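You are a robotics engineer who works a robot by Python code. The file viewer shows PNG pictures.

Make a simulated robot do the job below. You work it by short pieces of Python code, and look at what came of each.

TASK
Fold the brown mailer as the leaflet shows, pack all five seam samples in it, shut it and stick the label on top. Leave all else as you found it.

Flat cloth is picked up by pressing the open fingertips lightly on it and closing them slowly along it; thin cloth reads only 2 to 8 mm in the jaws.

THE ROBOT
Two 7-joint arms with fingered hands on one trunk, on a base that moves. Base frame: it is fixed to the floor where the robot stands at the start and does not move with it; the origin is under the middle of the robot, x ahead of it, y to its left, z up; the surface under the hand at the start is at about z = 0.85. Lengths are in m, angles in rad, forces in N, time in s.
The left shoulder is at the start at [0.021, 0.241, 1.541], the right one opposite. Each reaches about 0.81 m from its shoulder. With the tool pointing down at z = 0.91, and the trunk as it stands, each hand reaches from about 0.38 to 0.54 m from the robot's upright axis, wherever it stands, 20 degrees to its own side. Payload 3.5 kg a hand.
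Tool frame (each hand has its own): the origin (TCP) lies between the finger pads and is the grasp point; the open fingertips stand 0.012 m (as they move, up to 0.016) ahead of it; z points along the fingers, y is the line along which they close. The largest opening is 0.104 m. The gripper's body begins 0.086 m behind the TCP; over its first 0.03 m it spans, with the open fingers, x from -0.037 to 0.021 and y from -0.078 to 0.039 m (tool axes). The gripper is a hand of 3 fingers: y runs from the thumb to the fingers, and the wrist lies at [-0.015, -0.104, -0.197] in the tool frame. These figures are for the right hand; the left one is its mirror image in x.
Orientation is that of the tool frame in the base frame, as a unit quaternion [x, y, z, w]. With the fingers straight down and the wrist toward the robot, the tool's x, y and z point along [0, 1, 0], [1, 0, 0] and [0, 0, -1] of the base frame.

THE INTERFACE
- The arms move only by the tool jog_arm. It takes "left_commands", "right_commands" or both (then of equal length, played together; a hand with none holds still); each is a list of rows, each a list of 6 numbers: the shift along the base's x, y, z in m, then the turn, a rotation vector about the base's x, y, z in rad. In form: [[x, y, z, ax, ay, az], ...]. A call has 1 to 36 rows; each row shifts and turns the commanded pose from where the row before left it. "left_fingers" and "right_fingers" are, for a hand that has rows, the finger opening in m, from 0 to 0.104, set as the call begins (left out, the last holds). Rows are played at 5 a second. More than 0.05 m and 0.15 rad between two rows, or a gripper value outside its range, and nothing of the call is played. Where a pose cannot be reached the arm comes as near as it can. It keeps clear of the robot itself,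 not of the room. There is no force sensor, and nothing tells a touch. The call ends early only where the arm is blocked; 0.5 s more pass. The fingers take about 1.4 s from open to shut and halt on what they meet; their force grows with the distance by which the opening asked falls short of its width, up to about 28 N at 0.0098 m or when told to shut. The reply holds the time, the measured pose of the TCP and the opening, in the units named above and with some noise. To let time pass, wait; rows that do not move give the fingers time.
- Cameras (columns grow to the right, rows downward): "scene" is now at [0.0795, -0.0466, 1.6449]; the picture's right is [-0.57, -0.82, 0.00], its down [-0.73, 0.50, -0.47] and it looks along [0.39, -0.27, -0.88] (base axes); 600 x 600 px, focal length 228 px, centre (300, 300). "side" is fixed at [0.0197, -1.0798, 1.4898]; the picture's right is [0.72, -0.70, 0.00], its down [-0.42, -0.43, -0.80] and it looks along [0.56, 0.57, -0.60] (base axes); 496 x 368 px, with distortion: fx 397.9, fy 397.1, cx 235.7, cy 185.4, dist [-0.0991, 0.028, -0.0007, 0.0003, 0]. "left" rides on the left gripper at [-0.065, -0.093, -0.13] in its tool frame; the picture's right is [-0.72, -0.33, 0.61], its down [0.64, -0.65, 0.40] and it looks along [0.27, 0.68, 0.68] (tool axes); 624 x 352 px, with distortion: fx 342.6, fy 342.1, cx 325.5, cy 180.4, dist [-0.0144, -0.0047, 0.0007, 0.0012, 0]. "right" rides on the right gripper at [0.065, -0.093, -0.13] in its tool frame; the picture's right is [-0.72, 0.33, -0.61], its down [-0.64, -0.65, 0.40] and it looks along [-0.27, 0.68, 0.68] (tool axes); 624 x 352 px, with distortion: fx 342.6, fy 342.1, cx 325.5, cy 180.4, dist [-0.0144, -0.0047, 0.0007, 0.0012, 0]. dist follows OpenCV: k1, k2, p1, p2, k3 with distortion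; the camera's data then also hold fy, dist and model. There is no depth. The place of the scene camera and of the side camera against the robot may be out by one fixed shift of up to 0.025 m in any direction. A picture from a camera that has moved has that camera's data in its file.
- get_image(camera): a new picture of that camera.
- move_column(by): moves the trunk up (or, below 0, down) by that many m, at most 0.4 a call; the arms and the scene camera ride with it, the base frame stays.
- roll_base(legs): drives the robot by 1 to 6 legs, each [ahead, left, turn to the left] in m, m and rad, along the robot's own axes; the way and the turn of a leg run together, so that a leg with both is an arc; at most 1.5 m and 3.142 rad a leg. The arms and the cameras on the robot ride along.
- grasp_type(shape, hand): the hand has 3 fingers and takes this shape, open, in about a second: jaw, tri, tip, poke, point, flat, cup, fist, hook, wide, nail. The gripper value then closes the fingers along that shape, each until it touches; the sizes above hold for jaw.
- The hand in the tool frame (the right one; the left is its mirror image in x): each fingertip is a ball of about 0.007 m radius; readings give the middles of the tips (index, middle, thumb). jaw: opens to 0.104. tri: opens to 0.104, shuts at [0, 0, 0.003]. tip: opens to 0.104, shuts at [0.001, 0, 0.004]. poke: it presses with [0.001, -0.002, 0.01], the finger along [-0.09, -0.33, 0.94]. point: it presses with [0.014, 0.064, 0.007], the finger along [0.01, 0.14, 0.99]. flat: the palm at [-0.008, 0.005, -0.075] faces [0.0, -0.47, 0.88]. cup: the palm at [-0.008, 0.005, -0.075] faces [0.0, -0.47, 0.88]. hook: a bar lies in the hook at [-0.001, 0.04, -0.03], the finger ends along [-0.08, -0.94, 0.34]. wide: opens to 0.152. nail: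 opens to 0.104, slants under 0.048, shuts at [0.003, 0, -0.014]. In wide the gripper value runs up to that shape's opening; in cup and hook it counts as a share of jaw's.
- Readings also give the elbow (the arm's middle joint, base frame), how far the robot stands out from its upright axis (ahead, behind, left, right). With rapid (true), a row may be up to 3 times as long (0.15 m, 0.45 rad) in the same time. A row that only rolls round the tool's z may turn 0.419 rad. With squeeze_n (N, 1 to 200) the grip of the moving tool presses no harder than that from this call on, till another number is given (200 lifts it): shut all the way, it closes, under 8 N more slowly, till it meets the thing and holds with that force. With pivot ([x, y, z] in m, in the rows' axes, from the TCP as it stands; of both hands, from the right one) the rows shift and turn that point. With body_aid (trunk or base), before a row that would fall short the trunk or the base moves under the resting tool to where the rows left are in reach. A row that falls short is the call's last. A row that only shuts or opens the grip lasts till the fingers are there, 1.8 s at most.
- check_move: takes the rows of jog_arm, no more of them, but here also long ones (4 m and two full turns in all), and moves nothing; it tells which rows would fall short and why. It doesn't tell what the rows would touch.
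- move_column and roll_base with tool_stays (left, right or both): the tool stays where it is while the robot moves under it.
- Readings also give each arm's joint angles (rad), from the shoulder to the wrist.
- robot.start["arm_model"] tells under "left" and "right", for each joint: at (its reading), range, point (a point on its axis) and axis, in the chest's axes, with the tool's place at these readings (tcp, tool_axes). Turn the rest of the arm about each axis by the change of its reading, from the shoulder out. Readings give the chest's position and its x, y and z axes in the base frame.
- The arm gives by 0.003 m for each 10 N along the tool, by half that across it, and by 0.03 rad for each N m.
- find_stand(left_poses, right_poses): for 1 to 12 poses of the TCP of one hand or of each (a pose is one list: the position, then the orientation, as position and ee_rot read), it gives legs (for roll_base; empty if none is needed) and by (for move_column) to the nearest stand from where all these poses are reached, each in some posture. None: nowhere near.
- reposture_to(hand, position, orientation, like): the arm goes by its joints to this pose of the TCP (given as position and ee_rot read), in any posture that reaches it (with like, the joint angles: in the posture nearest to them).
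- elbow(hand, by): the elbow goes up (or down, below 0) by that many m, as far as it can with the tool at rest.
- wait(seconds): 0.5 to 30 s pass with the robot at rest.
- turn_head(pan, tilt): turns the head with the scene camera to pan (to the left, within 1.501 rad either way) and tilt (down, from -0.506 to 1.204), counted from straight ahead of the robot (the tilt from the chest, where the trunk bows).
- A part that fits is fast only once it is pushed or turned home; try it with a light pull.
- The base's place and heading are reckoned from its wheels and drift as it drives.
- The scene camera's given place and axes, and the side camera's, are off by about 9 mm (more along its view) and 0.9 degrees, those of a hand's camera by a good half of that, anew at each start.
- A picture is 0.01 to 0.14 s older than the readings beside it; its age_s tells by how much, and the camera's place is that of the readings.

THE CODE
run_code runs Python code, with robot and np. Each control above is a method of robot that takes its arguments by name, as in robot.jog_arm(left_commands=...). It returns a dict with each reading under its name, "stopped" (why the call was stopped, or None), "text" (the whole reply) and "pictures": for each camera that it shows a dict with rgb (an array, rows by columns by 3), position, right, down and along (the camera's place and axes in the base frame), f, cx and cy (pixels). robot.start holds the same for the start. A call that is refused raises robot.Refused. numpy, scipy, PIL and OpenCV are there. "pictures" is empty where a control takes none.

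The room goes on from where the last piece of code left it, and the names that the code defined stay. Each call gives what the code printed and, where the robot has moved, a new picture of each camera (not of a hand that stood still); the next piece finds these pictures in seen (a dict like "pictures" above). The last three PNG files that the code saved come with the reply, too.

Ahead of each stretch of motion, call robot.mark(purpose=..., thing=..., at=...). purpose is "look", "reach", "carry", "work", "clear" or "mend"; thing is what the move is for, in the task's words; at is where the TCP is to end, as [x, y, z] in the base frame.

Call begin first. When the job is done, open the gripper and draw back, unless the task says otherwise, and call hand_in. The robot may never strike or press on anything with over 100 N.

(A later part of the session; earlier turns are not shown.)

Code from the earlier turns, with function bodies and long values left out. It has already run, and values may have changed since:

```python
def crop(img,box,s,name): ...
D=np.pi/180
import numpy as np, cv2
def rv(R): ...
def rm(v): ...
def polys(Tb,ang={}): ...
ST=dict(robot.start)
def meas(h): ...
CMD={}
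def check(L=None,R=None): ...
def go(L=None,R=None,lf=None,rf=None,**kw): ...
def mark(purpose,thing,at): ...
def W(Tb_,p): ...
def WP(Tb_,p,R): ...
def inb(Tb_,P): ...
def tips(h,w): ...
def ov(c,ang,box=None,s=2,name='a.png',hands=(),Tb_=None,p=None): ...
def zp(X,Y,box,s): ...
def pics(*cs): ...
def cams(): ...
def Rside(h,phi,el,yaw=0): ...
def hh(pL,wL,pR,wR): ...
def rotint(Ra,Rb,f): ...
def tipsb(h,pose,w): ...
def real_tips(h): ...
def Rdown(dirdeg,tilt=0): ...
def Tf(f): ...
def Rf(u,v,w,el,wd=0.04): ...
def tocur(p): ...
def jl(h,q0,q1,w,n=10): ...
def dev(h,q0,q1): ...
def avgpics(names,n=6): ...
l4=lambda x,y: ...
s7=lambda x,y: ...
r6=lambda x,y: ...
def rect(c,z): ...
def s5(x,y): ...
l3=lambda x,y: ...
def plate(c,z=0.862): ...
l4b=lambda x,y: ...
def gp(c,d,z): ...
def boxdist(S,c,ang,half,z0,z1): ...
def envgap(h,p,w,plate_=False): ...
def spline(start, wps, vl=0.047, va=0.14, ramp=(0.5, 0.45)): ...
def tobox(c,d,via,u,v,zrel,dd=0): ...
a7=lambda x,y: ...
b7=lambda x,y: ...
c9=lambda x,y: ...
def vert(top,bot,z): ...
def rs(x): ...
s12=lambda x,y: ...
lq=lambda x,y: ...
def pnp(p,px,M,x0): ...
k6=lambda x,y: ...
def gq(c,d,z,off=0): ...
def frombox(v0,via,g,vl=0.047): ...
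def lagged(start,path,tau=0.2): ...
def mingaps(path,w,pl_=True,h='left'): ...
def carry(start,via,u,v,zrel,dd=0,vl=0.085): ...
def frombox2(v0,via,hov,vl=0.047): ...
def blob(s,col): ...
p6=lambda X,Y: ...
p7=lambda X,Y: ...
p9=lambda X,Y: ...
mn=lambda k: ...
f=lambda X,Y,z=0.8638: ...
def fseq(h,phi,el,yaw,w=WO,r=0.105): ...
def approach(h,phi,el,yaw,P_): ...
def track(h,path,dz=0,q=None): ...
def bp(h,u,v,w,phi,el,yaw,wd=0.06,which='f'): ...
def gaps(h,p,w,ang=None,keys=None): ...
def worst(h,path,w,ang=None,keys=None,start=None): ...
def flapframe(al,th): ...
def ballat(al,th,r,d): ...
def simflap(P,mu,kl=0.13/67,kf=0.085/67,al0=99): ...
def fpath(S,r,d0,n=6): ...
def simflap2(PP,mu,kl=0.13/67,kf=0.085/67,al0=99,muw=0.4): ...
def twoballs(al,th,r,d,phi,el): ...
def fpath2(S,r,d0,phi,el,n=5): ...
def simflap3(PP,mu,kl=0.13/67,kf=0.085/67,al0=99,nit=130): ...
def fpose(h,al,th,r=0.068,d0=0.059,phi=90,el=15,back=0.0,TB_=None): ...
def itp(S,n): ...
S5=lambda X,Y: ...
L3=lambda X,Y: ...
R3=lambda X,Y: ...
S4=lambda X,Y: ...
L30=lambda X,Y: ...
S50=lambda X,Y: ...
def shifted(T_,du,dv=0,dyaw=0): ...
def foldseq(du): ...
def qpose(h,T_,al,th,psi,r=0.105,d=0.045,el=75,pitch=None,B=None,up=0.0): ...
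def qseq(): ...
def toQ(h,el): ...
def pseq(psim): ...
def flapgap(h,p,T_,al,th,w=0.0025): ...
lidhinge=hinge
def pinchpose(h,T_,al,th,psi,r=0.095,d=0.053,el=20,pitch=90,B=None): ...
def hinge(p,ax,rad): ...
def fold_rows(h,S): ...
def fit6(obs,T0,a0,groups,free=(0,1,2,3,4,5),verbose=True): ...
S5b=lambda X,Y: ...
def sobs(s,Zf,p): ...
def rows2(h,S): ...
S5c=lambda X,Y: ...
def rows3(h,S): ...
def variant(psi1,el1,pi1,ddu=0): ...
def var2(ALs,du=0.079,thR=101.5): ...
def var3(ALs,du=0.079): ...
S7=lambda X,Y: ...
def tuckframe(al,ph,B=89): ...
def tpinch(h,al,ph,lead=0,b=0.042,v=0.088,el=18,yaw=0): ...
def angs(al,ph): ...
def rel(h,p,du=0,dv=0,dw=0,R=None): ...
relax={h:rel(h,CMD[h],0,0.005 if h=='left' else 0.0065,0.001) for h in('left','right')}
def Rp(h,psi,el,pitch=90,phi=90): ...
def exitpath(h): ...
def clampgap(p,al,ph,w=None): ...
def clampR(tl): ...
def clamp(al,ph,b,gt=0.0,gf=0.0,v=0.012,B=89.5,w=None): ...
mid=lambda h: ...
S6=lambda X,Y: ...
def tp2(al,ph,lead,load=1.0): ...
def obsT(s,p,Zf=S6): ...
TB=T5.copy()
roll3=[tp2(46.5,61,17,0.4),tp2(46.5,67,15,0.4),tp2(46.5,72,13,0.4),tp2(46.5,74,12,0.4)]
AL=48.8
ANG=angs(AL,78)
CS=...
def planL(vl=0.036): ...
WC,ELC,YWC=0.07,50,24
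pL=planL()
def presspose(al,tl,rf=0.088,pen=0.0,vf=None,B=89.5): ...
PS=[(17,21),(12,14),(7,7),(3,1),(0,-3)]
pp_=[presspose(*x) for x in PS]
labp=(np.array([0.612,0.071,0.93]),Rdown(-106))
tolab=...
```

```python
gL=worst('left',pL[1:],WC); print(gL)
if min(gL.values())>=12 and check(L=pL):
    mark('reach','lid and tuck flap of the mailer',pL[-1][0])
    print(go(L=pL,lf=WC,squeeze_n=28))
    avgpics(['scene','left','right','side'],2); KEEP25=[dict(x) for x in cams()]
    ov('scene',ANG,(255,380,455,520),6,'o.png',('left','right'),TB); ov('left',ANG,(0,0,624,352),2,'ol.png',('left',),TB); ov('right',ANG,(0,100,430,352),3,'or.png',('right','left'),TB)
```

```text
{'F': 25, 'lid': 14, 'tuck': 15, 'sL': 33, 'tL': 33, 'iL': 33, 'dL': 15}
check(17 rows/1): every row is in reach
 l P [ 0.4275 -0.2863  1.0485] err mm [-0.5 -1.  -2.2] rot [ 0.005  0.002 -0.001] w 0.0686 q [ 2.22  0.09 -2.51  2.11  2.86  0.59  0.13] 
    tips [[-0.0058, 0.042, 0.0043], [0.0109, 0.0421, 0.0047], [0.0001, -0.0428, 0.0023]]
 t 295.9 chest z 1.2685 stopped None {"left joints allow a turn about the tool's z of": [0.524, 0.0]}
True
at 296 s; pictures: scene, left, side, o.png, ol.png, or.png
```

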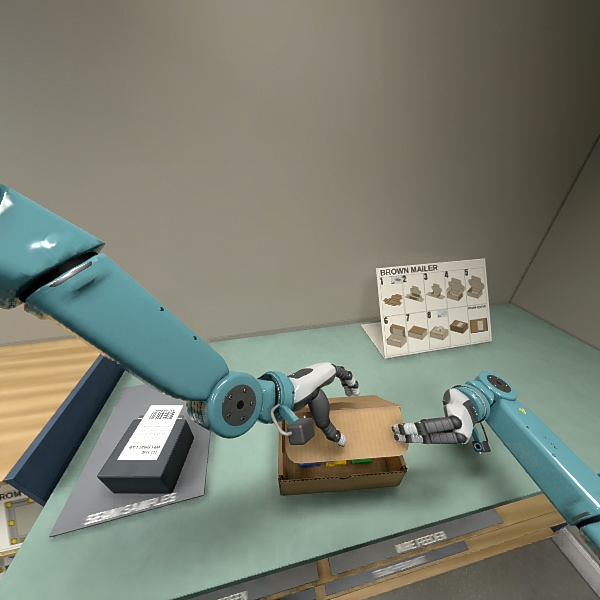

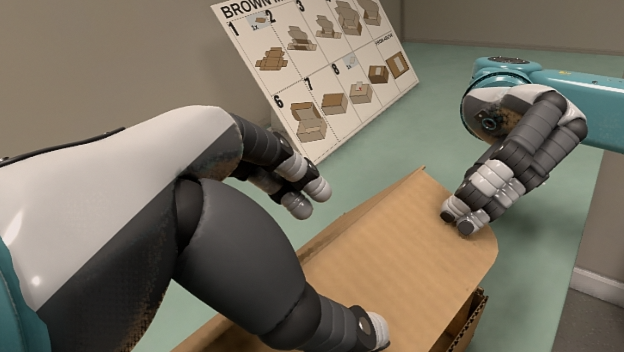

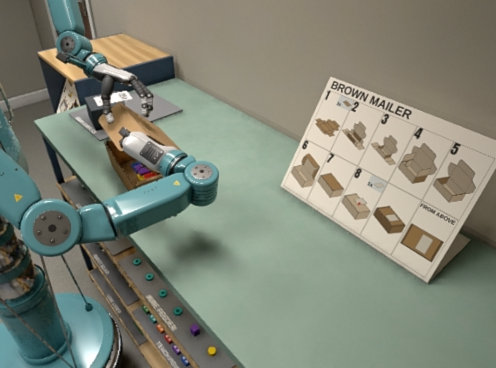

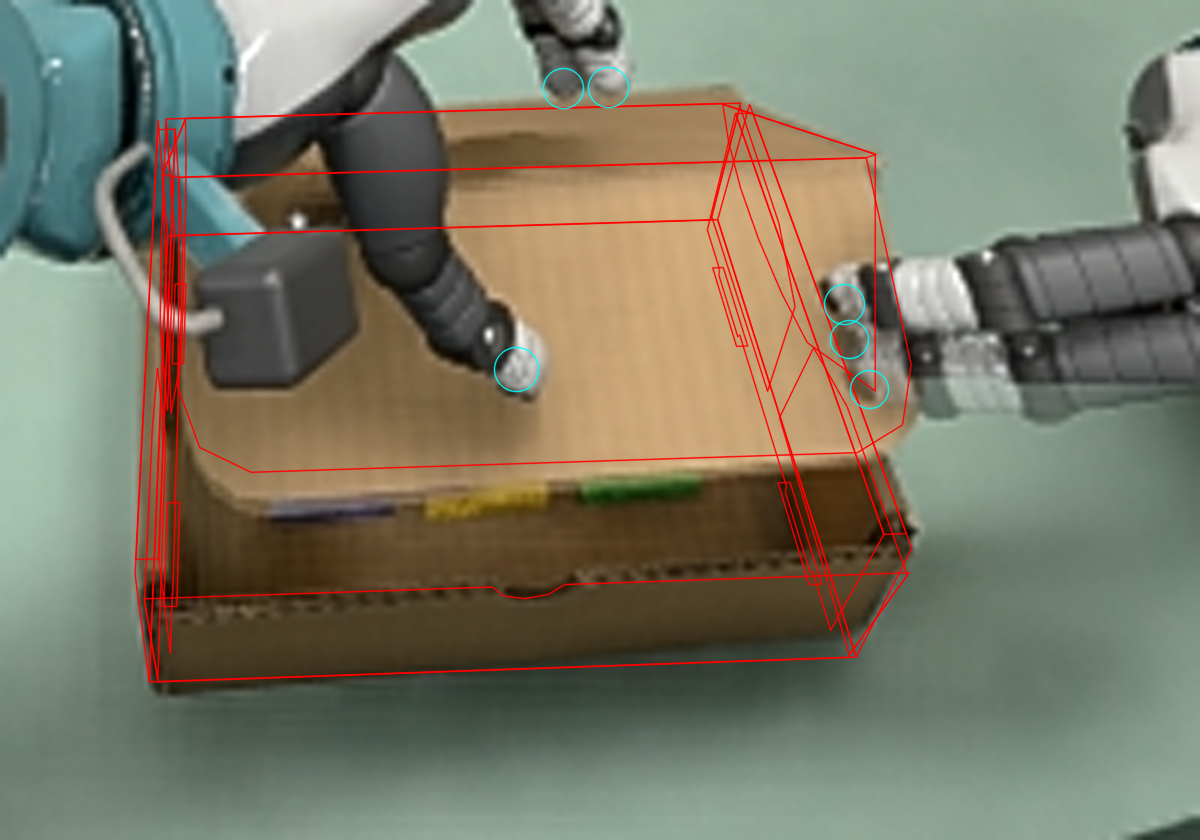

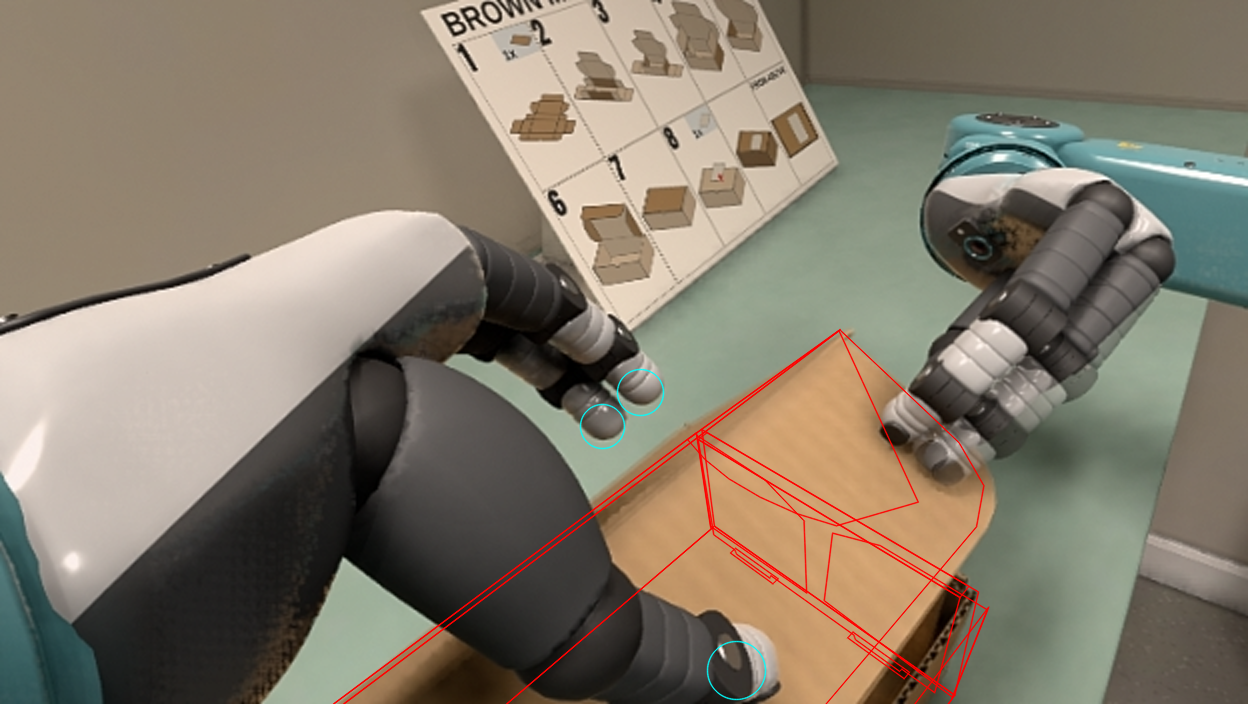

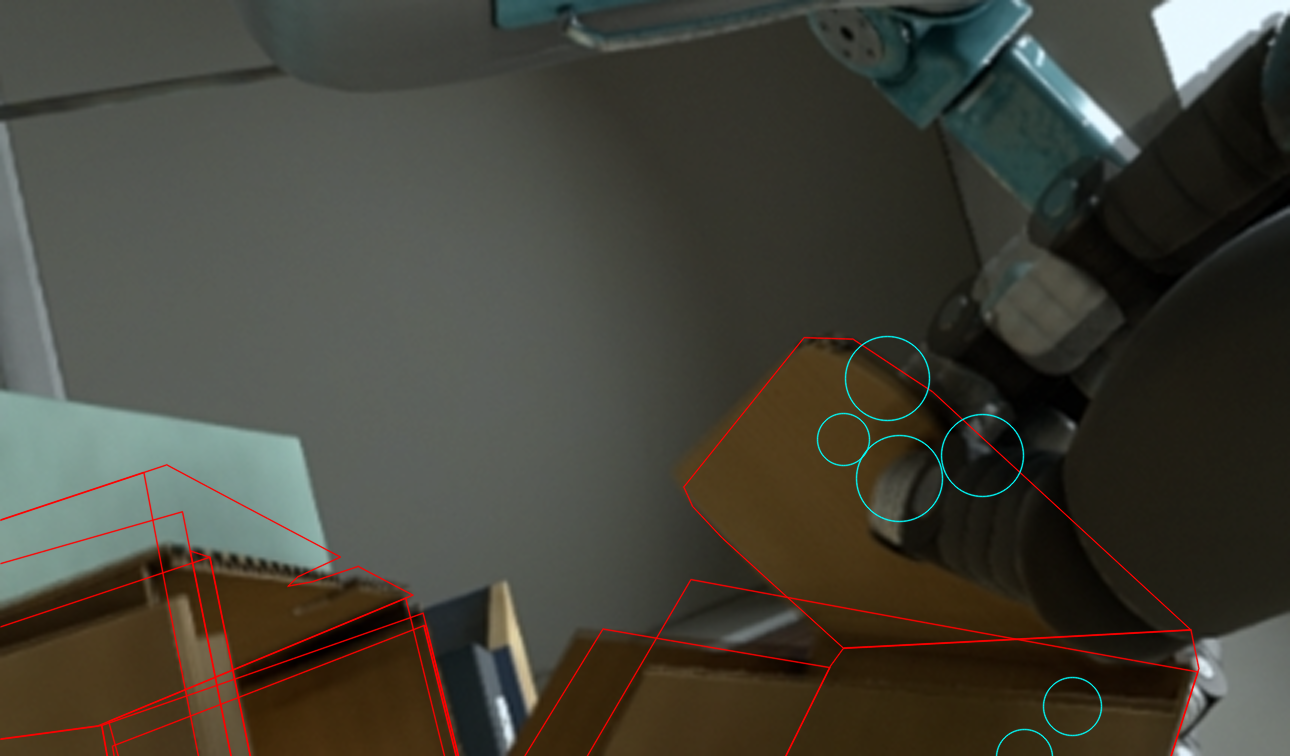

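```python
pics('scene','left','right'); a_=[dict(x) for x in cams()]; pics('scene','left','right'); KEEP26=[dict(x) for x in cams()]
print(np.abs(a_[0]['rgb'][380:520,255:455].astype(float)-KEEP26[0]['rgb'][380:520,255:455]).mean())
crop(KEEP26[0]['rgb'],(255,380,455,520),6,'s.png'); crop(KEEP26[1]['rgb'],(150,80,624,352),2.6,'l.png'); crop(KEEP26[2]['rgb'],(0,100,430,352),3,'r.png')
```

```text
0.8073095238095238
at 296 s; pictures: s.png, l.png, r.png
```

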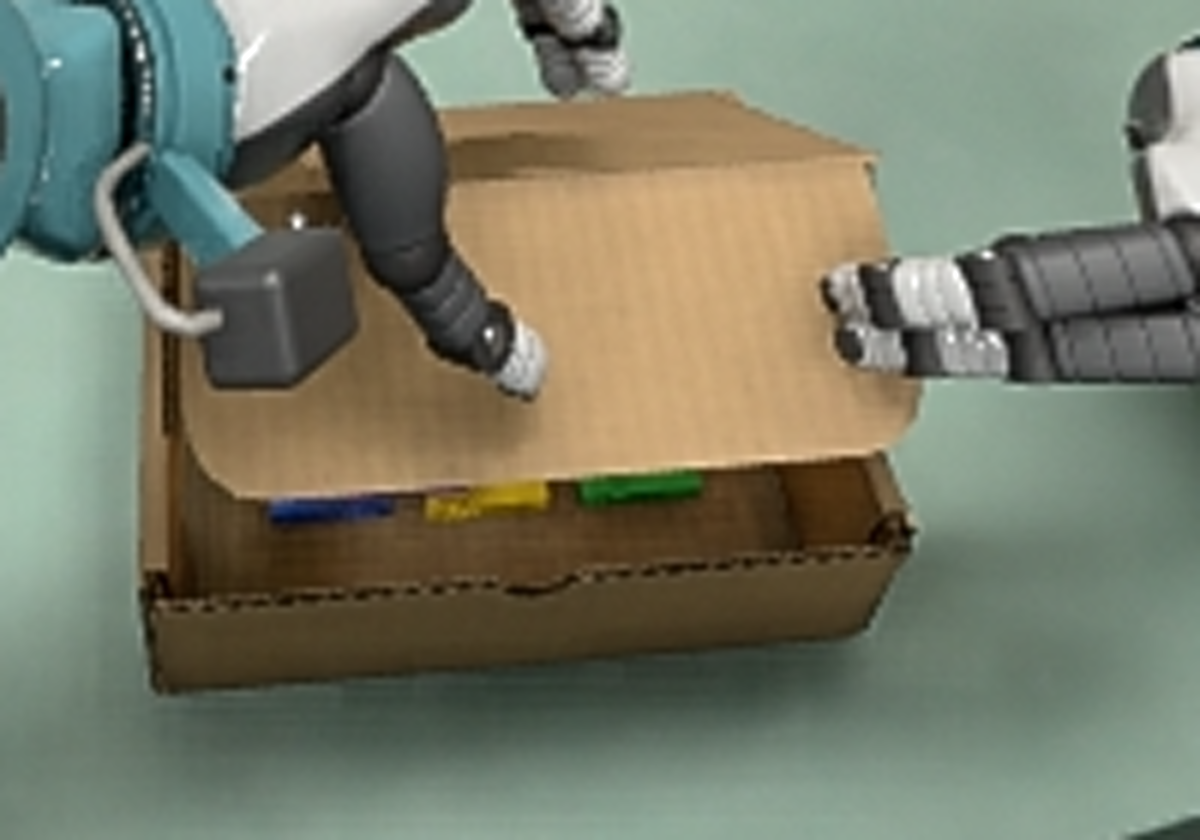

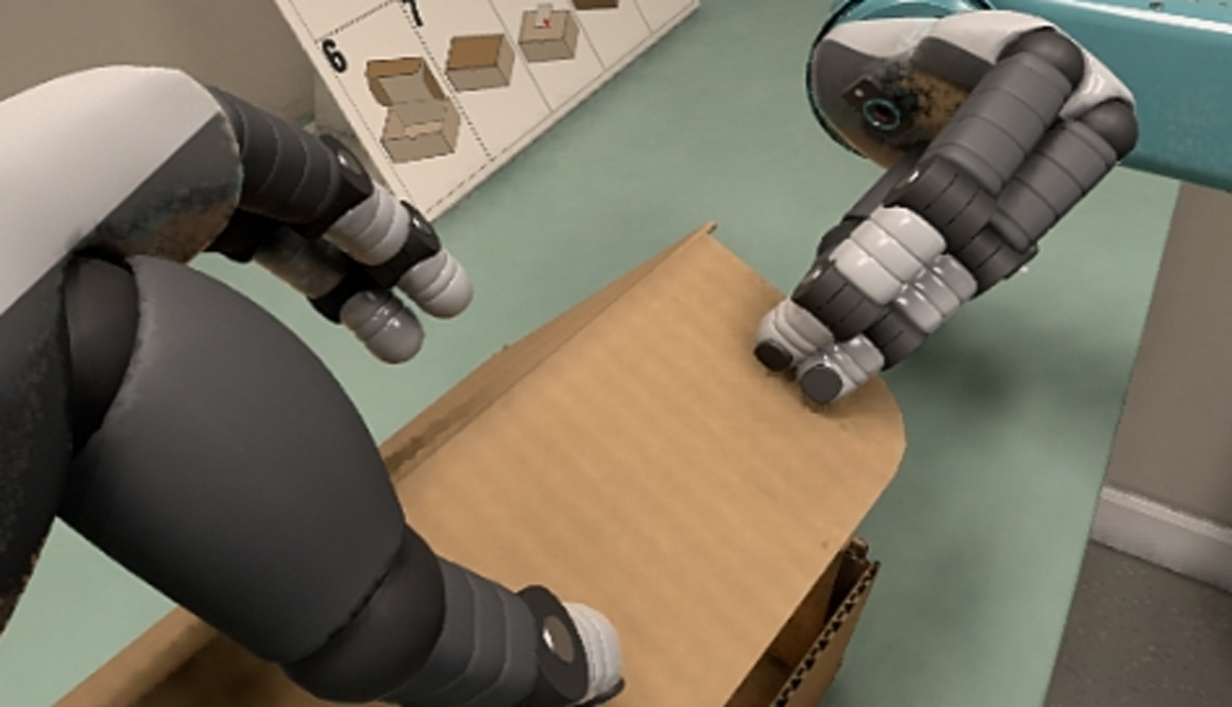

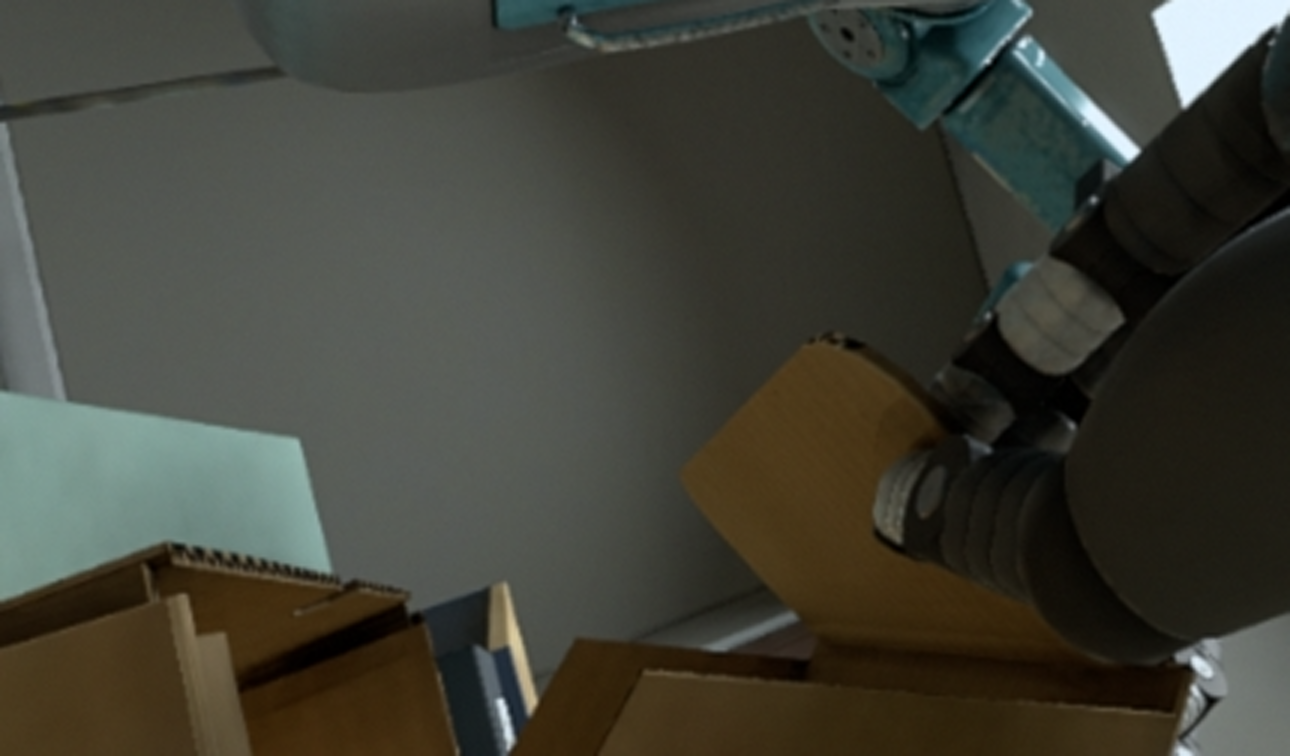

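```python
s,l,r_,_=KEEP26; L26=lambda X,Y:zp(X,Y,(150,80),2.6)
TO=((0.3755,0.08,-0.0025),(0.3755,-0.08,-0.0025)); CR=((0.3075,0.08,-0.0015),(0.3075,-0.08,-0.0015))
ob6=obsT(s,[None,(738,92),(250,497),(860,453),None,(866,157),(170,606),(870,550),(540,592),(170,691),(858,634)])+[(s,S6(450,180),'lid',CR),(s,S6(450,110),'B',((0.156,0.1,-0.0025),(0.156,-0.1,-0.0025))),(s,S6(155,692),'F',(-0.0775,0.119,-0.0025))]
obl=[(l,L26(708,234),'lid',(0.3075,-0.103,-0.0015)),(l,L26(400,482),'lid',CR),(l,L26(870,505),'tuck',TO),(l,L26(727,703),'tuck',TO),(l,L26(505,346),'B',(0.156,-0.1165,-0.0025)),(l,L26(877,565),'F',(-0.156,-0.1165,-0.0025)),(l,L26(785,703),'F',((-0.156,0.1,-0.0025),(-0.156,-0.1,-0.0025)))]
_=fit6(ob6,TB,angs(48,78),['lid'],free=(0,1,5))
_=fit6(obl,TB,angs(48,78),['lid','tuck'],free=(0,1,5))
_=fit6(ob6+obl,TB,angs(48,78),['lid','tuck'])
T6,A6=fit6(ob6+obl,TB,angs(48,78),['lid','tuck'],free=(0,1,5)); al6=180-A6['B']-A6['lid']; print(al6)
for t in ST['right_fingertips']:
    p=inb(T6,meas('right')[0]+meas('right')[1]@np.array(t)); o,tt,n,er,nl=tuckframe(al6,A6['tuck']); print('b %.4f n %.4f v %.4f'%((p-o)@tt,(p-o)@n,p[1]))
ov('left',A6,(150,80,624,352),2.6,'ol.png',('left',),T6)
```

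```text
du dv dw(mm) roll pitch yaw [ 2.2 -0.7  0.   0.   0.   2. ] {'lid': 45.2} res [1.4 1.3 1.2 0.9 0.2 0.5 1.3 0.5 1.5 1.1 1.3 1.2]
du dv dw(mm) roll pitch yaw [ 4.1 -1.8  0.   0.   0.   1.4] {'lid': 46.6, 'tuck': 61.7} res [1.8 2.7 0.9 3.6 2.5 3.6 0.2]
du dv dw(mm) roll pitch yaw [ 4.1 -0.4  0.6  0.5 -0.9  2.1] {'lid': 45.6, 'tuck': 61.9} res [2.  0.4 0.3 2.4 0.  0.4 1.5 0.  0.6 2.  1.9 0.9 0.6 2.  1.  2.8 3.7 3.3 1.1]
du dv dw(mm) roll pitch yaw [ 3.1 -1.3  0.   0.   0.   1.8] {'lid': 46.2, 'tuck': 62.3} res [1.6 0.5 0.3 2.3 0.3 0.3 1.7 0.1 1.2 2.1 1.6 1.1 1.1 2.5 1.3 3.4 2.9 3.9 0.9]
44.7667153122098
b 0.0542 n -0.0024 v -0.0853
b 0.0344 n 0.0043 v -0.0826
b 0.0406 n -0.0111 v -0.0872
at 296 s; pictures: ol.png
```

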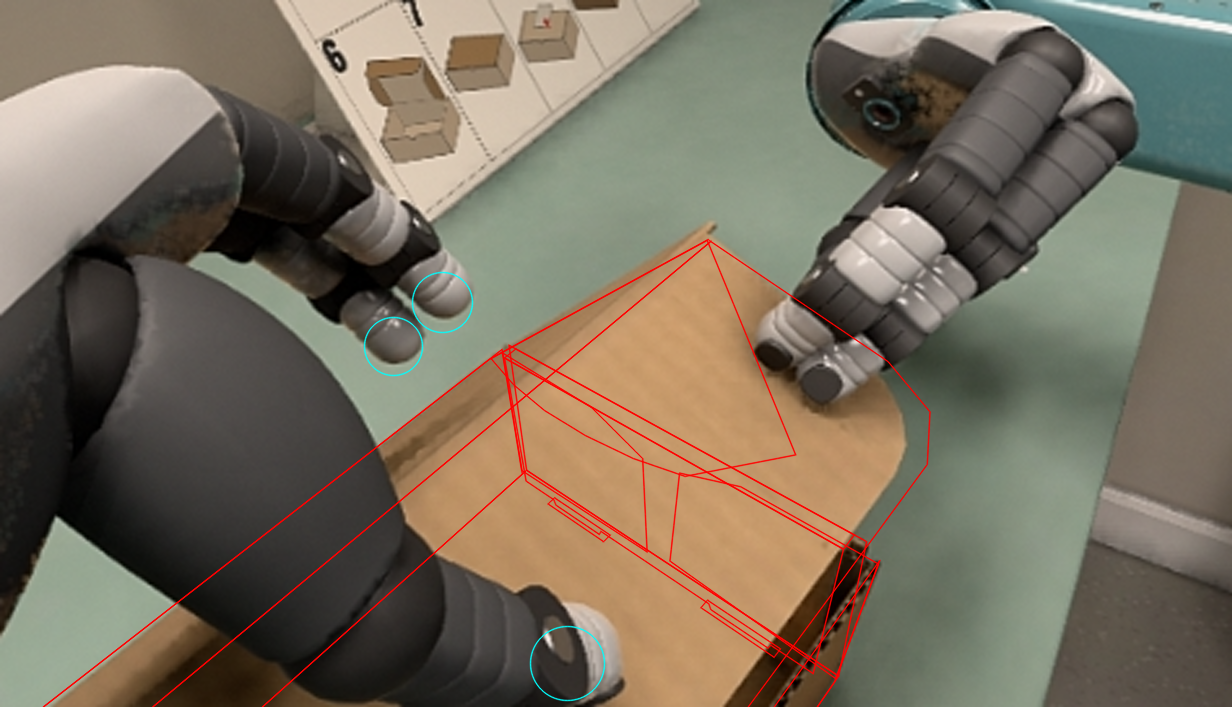

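```python
import inspect
TB=T6
from PIL import Image
cs_,cl_,cr_,cd_=cams()
ANG=angs(46,70)
crop(cs_['rgb'],(255,380,455,520),6,'a.png')
Image.fromarray(np.vstack([cl_['rgb'],cr_['rgb']])).resize((1248,1408),Image.LANCZOS).save('b.png')
Image.fromarray(cd_['rgb']).resize((1488,1104),Image.LANCZOS).save('c.png')
```

```text
at 296 s; pictures: a.png, b.png, c.png
```

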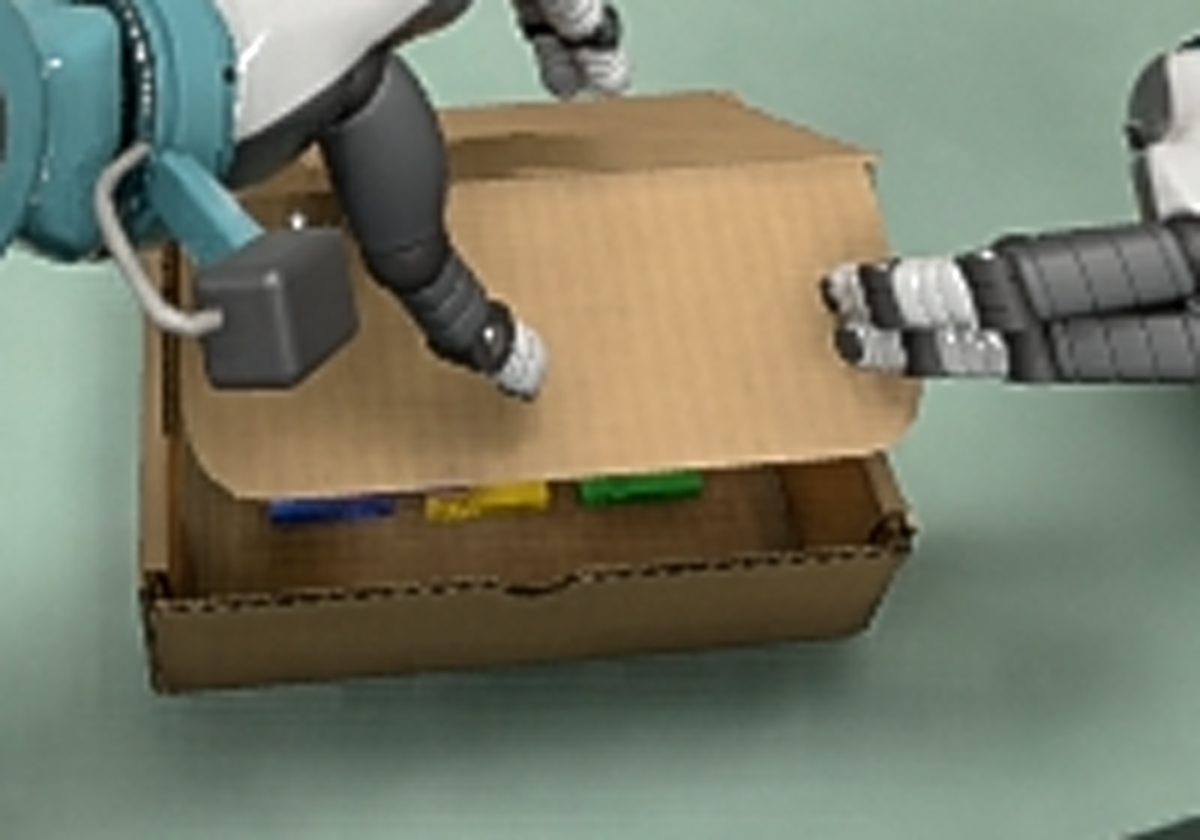

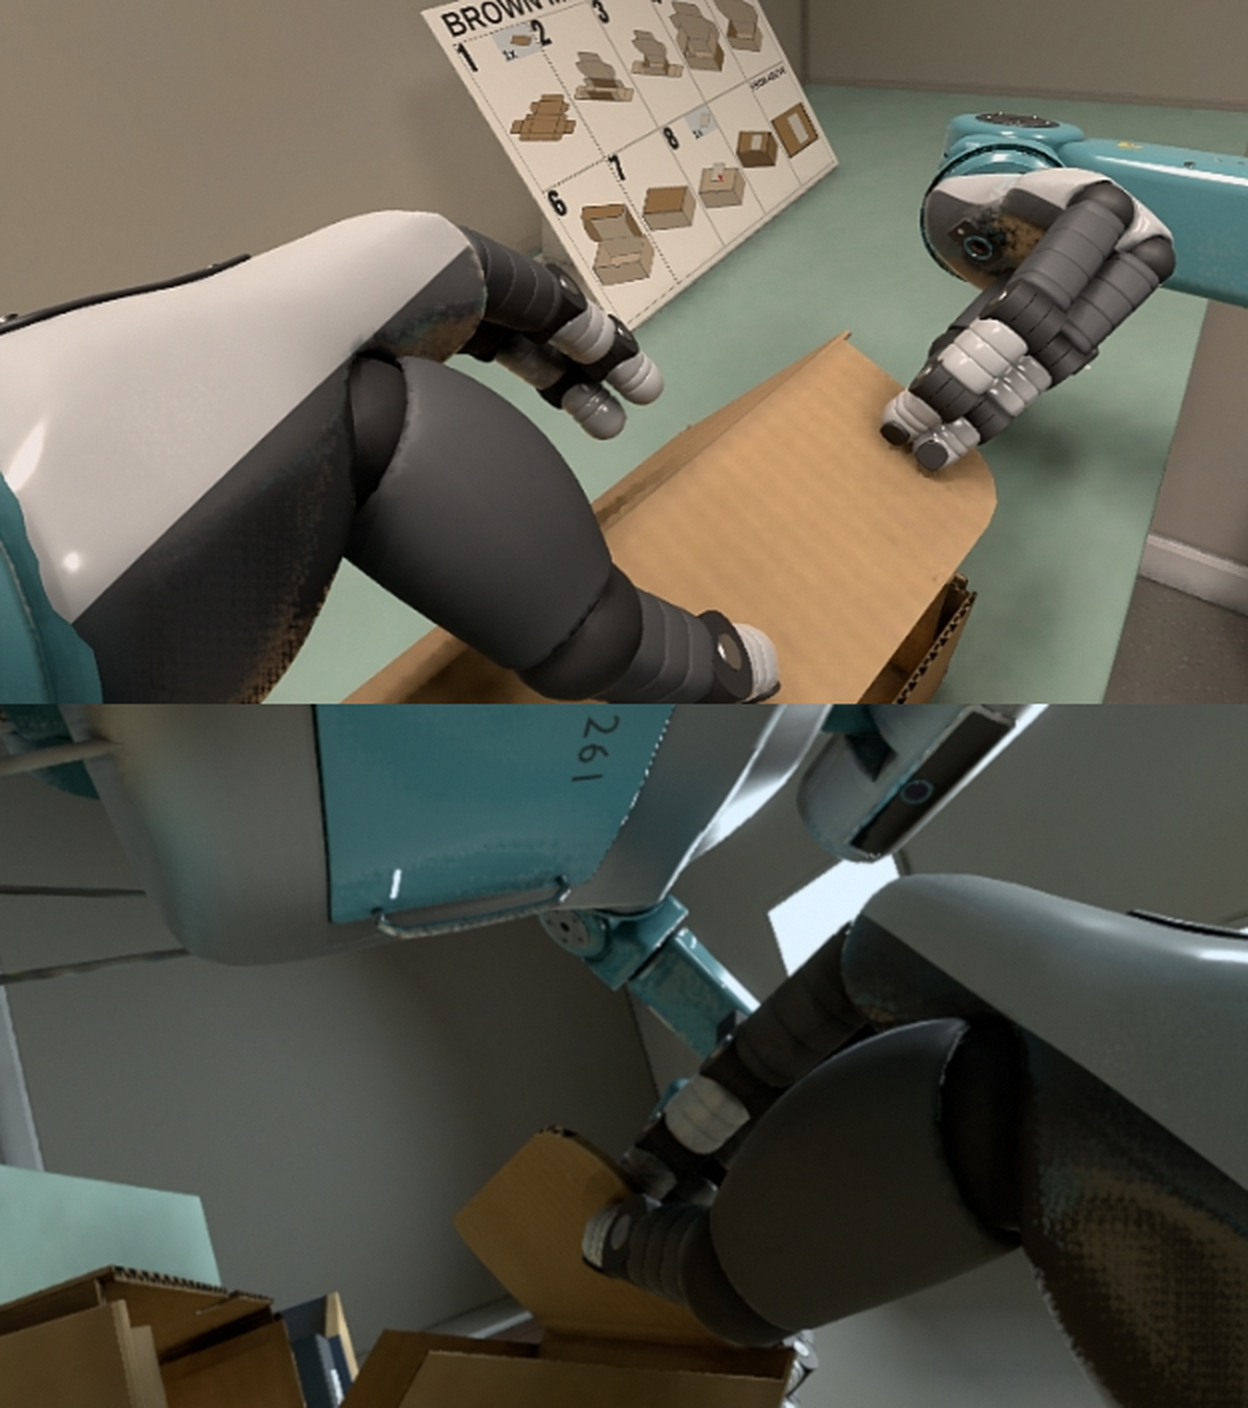

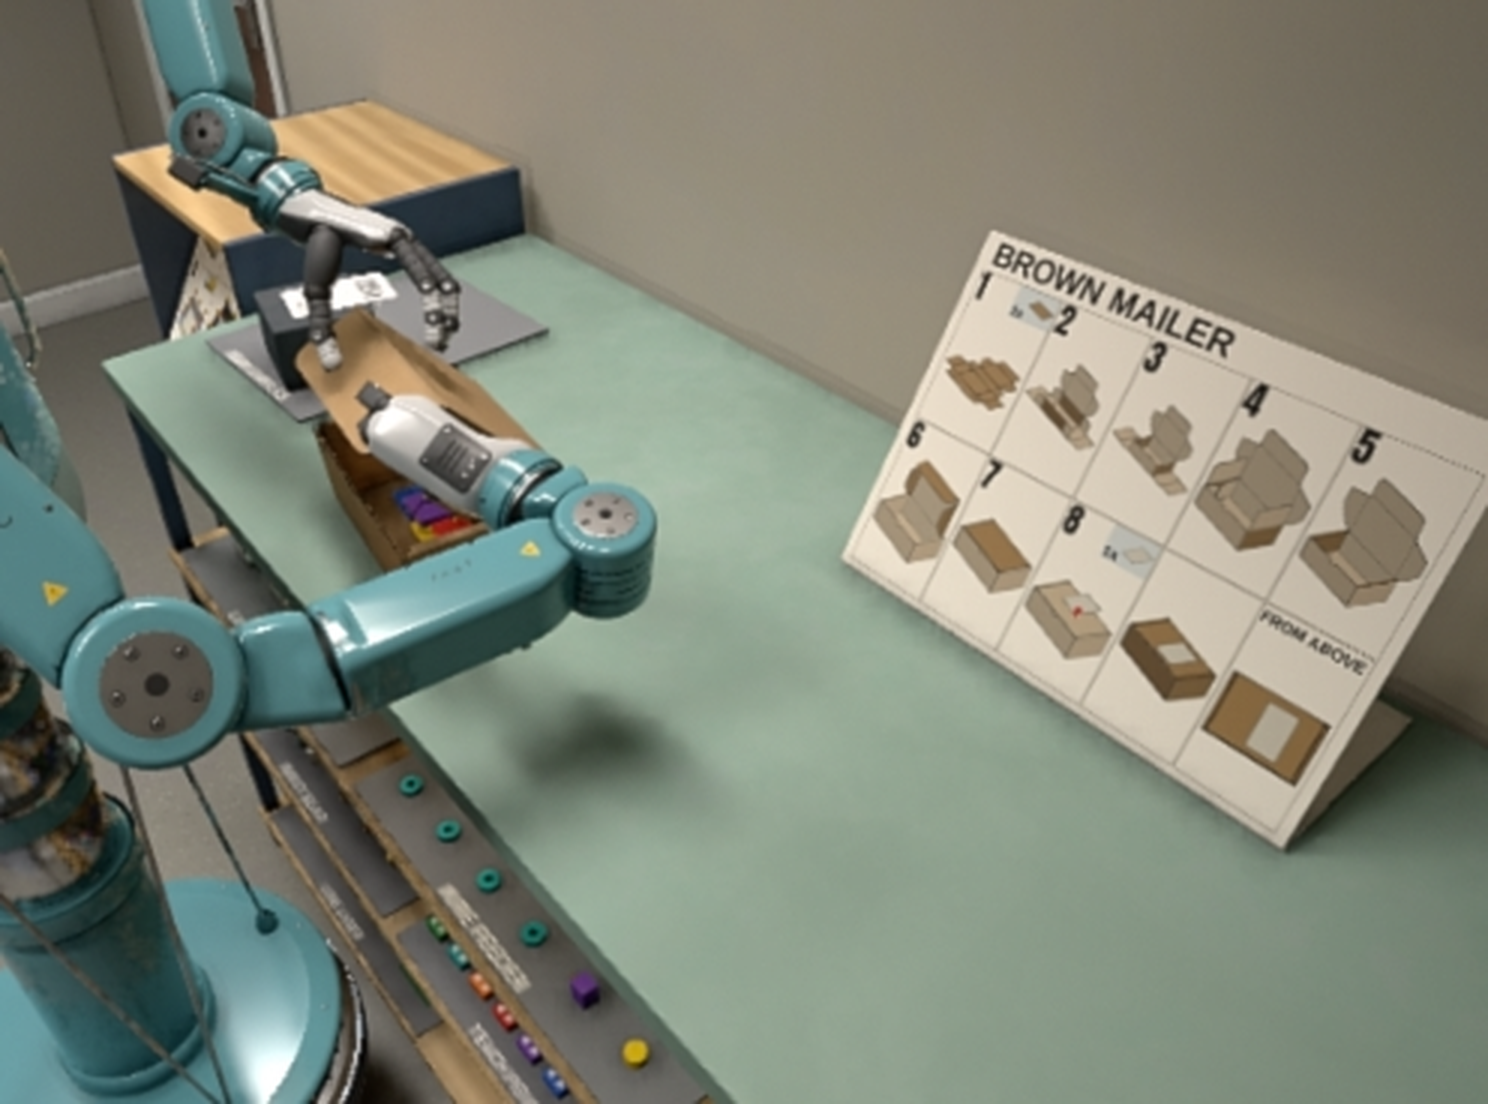

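```python
print(real_tips('right')); print(real_tips('left')); print(ST['right_opening'] if 'right_opening' in ST else [k for k in ST])
for al in(44.8,46,47):
  for ph in (62,66,70):
    o,t,n,er,nl=tuckframe(al,ph)
    print(al,ph,'R',[(round((p-o)@t,4),round((p-o)@n,4)) for p in real_tips('right')],'Lth',round((real_tips('left')[2]-o)@t,4),round((real_tips('left')[2]-o)@n,4),'Lf',[round((p-o)@nl,4) for p in real_tips('left')[:2]])
print(polys(np.eye(4),angs(0,90))['dR'].round(4))
print(polys(np.eye(4),angs(0,90))['tuck'].round(4))
```

```text
[[-0.0789 -0.0853  0.1659]
 [-0.0621 -0.0826  0.1783]
 [-0.0634 -0.0872  0.1616]]
[[-0.0061 -0.0271  0.2029]
 [ 0.0014 -0.0159  0.193 ]
 [-0.0782  0.0152  0.187 ]]
['stopped', 'text', 'clock', 'left_position', 'left_ee_rot', 'left_width', 'left_shape', 'left_fingertips', 'left_joint angles', 'left_elbow', 'right_position', 'right_ee_rot', 'right_width', 'right_shape', 'right_fingertips', 'right_joint angles', 'right_elbow', 'trunk travel left (down, up)', 'robot x, y, heading', 'stands out', 'chest position', 'chest axes', 'head pan, tilt', 'pictures', 'arm_model', 'left hand out of reach, approached as far as the arm can', "left joints allow a turn about the tool's z of", "right joints allow a turn about the tool's z of"]
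44.8 62 R [(np.float64(0.0542), np.float64(-0.0027)), (np.float64(0.0345), np.float64(0.0042)), (np.float64(0.0407), np.float64(-0.0114))] Lth 0.0473 0.0172 Lf [np.float64(0.0284), np.float64(0.0267)]
44.8 66 R [(np.float64(0.0543), np.float64(0.0011)), (np.float64(0.0341), np.float64(0.0065)), (np.float64(0.0414), np.float64(-0.0086))] Lth 0.046 0.0205 Lf [np.float64(0.0284), np.float64(0.0267)]
44.8 70 R [(np.float64(0.0541), np.float64(0.0048)), (np.float64(0.0336), np.float64(0.0089)), (np.float64(0.0419), np.float64(-0.0056))] Lth 0.0444 0.0236 Lf [np.float64(0.0284), np.float64(0.0267)]
46 62 R [(np.float64(0.0569), np.float64(-0.0054)), (np.float64(0.0373), np.float64(0.0019)), (np.float64(0.0432), np.float64(-0.0138))] Lth 0.0504 0.0147 Lf [np.float64(0.0253), np.float64(0.0238)]
46 66 R [(np.float64(0.0571), np.float64(-0.0014)), (np.float64(0.0371), np.float64(0.0045)), (np.float64(0.0441), np.float64(-0.0107))] Lth 0.0493 0.0182 Lf [np.float64(0.0253), np.float64(0.0238)]
46 70 R [(np.float64(0.0571), np.float64(0.0026)), (np.float64(0.0367), np.float64(0.0071)), (np.float64(0.0447), np.float64(-0.0076))] Lth 0.0479 0.0216 Lf [np.float64(0.0253), np.float64(0.0238)]
47 62 R [(np.float64(0.0591), np.float64(-0.0076)), (np.float64(0.0397), np.float64(0.0)), (np.float64(0.0453), np.float64(-0.0158))] Lth 0.053 0.0126 Lf [np.float64(0.0227), np.float64(0.0214)]
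47 66 R [(np.float64(0.0595), np.float64(-0.0035)), (np.float64(0.0396), np.float64(0.0028)), (np.float64(0.0462), np.float64(-0.0126))] Lth 0.052 0.0162 Lf [np.float64(0.0227), np.float64(0.0214)]
47 70 R [(np.float64(0.0596), np.float64(0.0007)), (np.float64(0.0393), np.float64(0.0055)), (np.float64(0.047), np.float64(-0.0093))] Lth 0.0507 0.0198 Lf [np.float64(0.0227), np.float64(0.0214)]
[[ 0.0769 -0.1085  0.0785]
 [ 0.0739 -0.1083  0.0645]
 [ 0.0649 -0.108   0.0495]
 [ 0.0499 -0.1077  0.0345]
 [ 0.0309 -0.1075  0.0205]
 [ 0.0099 -0.1073  0.0095]
 [-0.0441 -0.1073  0.0095]
 [-0.0661 -0.1085  0.0785]]
[[-0.0726  0.103   0.0785]
 [-0.0726  0.103   0.0255]
 [-0.0726  0.097   0.0115]
 [-0.0726  0.083   0.0055]
 [-0.0726 -0.083   0.0055]
 [-0.0726 -0.097   0.0115]
 [-0.0726 -0.103   0.0255]
 [-0.0726 -0.103   0.0785]]
at 296 s; pictures: none, as the robot has not moved
```

```python
def rotcrease(p,al,dph,rotfrac=1.0):
    o=W(TB,tuckframe(al,70)[0]); ax=TB[:3,1]
    # sign: increasing phi
    t0=TB[:3,:3]@tuckframe(al,70)[1]; t1=TB[:3,:3]@tuckframe(al,71)[1]; s=np.sign(np.cross(t0,t1)@ax)
    Rm=rm(s*dph*D*ax); return (o+Rm@(p[0]-o), rm(s*dph*rotfrac*D*ax)@p[1])
a1=clamp(45.5,70,0.05,0.0,0.002); print(clamp.info)
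a2=clamp(45.5,75,0.05,0.0,0.001); print(clamp.info)
a3=clamp(45.5,80,0.049,0.0,0.0); print(clamp.info)
Lp=spline(CMD['left'],[a1],vl=0.012,va=0.08)+[a2,a3]
R0=CMD['right']; Rp=[R0]*(len(Lp)-2)+[rotcrease(R0,45.5,5),rotcrease(R0,45.5,10)]
print(len(Lp)); print(check(L=Lp,R=Rp))
for p in [CMD['left']]+Lp: print(tipsb('left',p,WC).round(3).tolist(), round(np.degrees(np.linalg.norm(rv(p[1]@CMD['left'][1].T))),1))
print(clampgap(a3,45.5,80), hh(a3,WC,Rp[-1],0.003))
print(gaps('right',Rp[-1],0.003,angs(45.5,80)))
Q,e,m=track('right',Rp); print(Q[-1].round(2),e,m.round(2))
Q,e,m=track('left',Lp); print(Q[-1].round(2),e,m.round(2))
```

```text
(2.6, 0.118)
(3.7, 0.115)
(3.6, 0.11)
6
check(6 rows/1): every row is in reach
True
[[-0.006, -0.026, 0.206], [0.002, -0.014, 0.196], [-0.078, 0.016, 0.188]] 0.0
[[-0.005, -0.026, 0.201], [0.002, -0.014, 0.191], [-0.078, 0.015, 0.186]] 1.6
[[-0.004, -0.027, 0.194], [0.003, -0.015, 0.183], [-0.078, 0.014, 0.182]] 4.4
[[-0.002, -0.027, 0.187], [0.004, -0.015, 0.176], [-0.077, 0.013, 0.178]] 6.9
[[-0.002, -0.027, 0.183], [0.004, -0.015, 0.172], [-0.077, 0.012, 0.176]] 8.4
[[-0.001, -0.027, 0.18], [0.005, -0.015, 0.169], [-0.076, 0.012, 0.172]] 7.3
[[0.002, -0.027, 0.176], [0.008, -0.015, 0.165], [-0.074, 0.012, 0.168]] 7.4
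{'lid': 12, 'tuck': 7, 'F': 82, 'tL': 126} 0.0707252381882268
{'F': np.float64(0.07318944481725316), 'B': np.float64(0.13804754409246697), 'lid': np.float64(0.0292021720700086), 'tuck': np.float64(-0.0007722362354395914), 'sL': np.float64(0.21246352380205186), 'tL': np.float64(0.2060219367060751), 'iL': np.float64(0.2060219367060752), 'dL': np.float64(0.18456967956874668), 'sR': np.float64(0.06574296109215208), 'tR': np.float64(0.06569265152596006), 'iR': np.float64(0.06570816592375395), 'dR': np.float64(0.0029890207366816256), 'disp': np.float64(0.41965708173362315), 'lab': np.float64(0.4376272785099512)}
[ 0.65  0.72 -0.7   1.28 -0.57  1.75  0.63] 2.957704864286767e-05 [1.7  1.02 1.87 1.23 2.21 0.21 2.1 ]
[ 2.17  0.07 -2.53  2.03  2.79  0.5   0.29] 2.661548922217198e-05 [0.74 0.47 0.03 0.41 0.03 1.43 2.67]
at 296 s; pictures: scene, side
```

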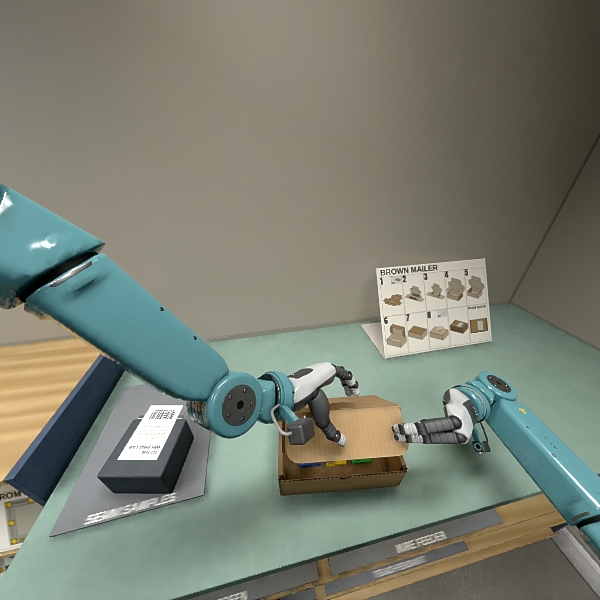

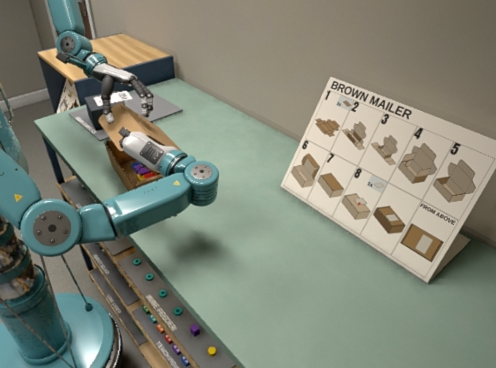

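```python
a1=clamp(45.5,70,0.05,0.0,0.001); print(clamp.info)
Lp=spline(CMD['left'],[a1],vl=0.012,va=0.08)
if check(L=Lp):
    mark('reach','tuck flap of the mailer lid',a1[0])
    print(go(L=Lp))
print(real_tips('left'),real_tips('right'),ST['right_width'],ST['left_width'])
print(meas('left')[0]-CMD['left'][0], meas('right')[0]-CMD['right'][0])
def look3(box=(255,380,455,520)):
    pics('scene','left','right','side'); cs_,cl_,cr_,cd_=cams()
    crop(cs_['rgb'],box,6,'a.png')
    Image.fromarray(np.vstack([cl_['rgb'],cr_['rgb']])).resize((1248,1408),Image.LANCZOS).save('b.png')
    crop(cd_['rgb'],(70,70,250,220),6,'c.png')
look3()
```

```text
(1.6, 0.117)
check(4 rows/1): every row is in reach
 l P [ 0.4309 -0.2886  1.03  ] err mm [ 0.9 -0.2 -2.1] rot [ 0.003  0.005 -0.003] w 0.0686 q [ 2.15  0.13 -2.48  2.03  2.87  0.43  0.2 ] 
    tips [[-0.0058, 0.042, 0.0043], [0.0109, 0.0421, 0.0047], [0.0001, -0.0428, 0.0023]]
 t 297.6 chest z 1.2685 stopped None {"left joints allow a turn about the tool's z of": [0.524, 0.0]}
True
[[-0.0009 -0.0275  0.1787]
 [ 0.0045 -0.0161  0.1678]
 [-0.0758  0.0125  0.1748]] [[-0.0742 -0.0834  0.1727]
 [-0.0613 -0.084   0.1792]
 [-0.0645 -0.0878  0.1634]] 0.0016 0.0686
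[ 0.00085943 -0.00022383 -0.00209416] [0.00060198 0.00099378 0.00097851]
at 298 s; pictures: scene, left, side, a.png, b.png, c.png
```

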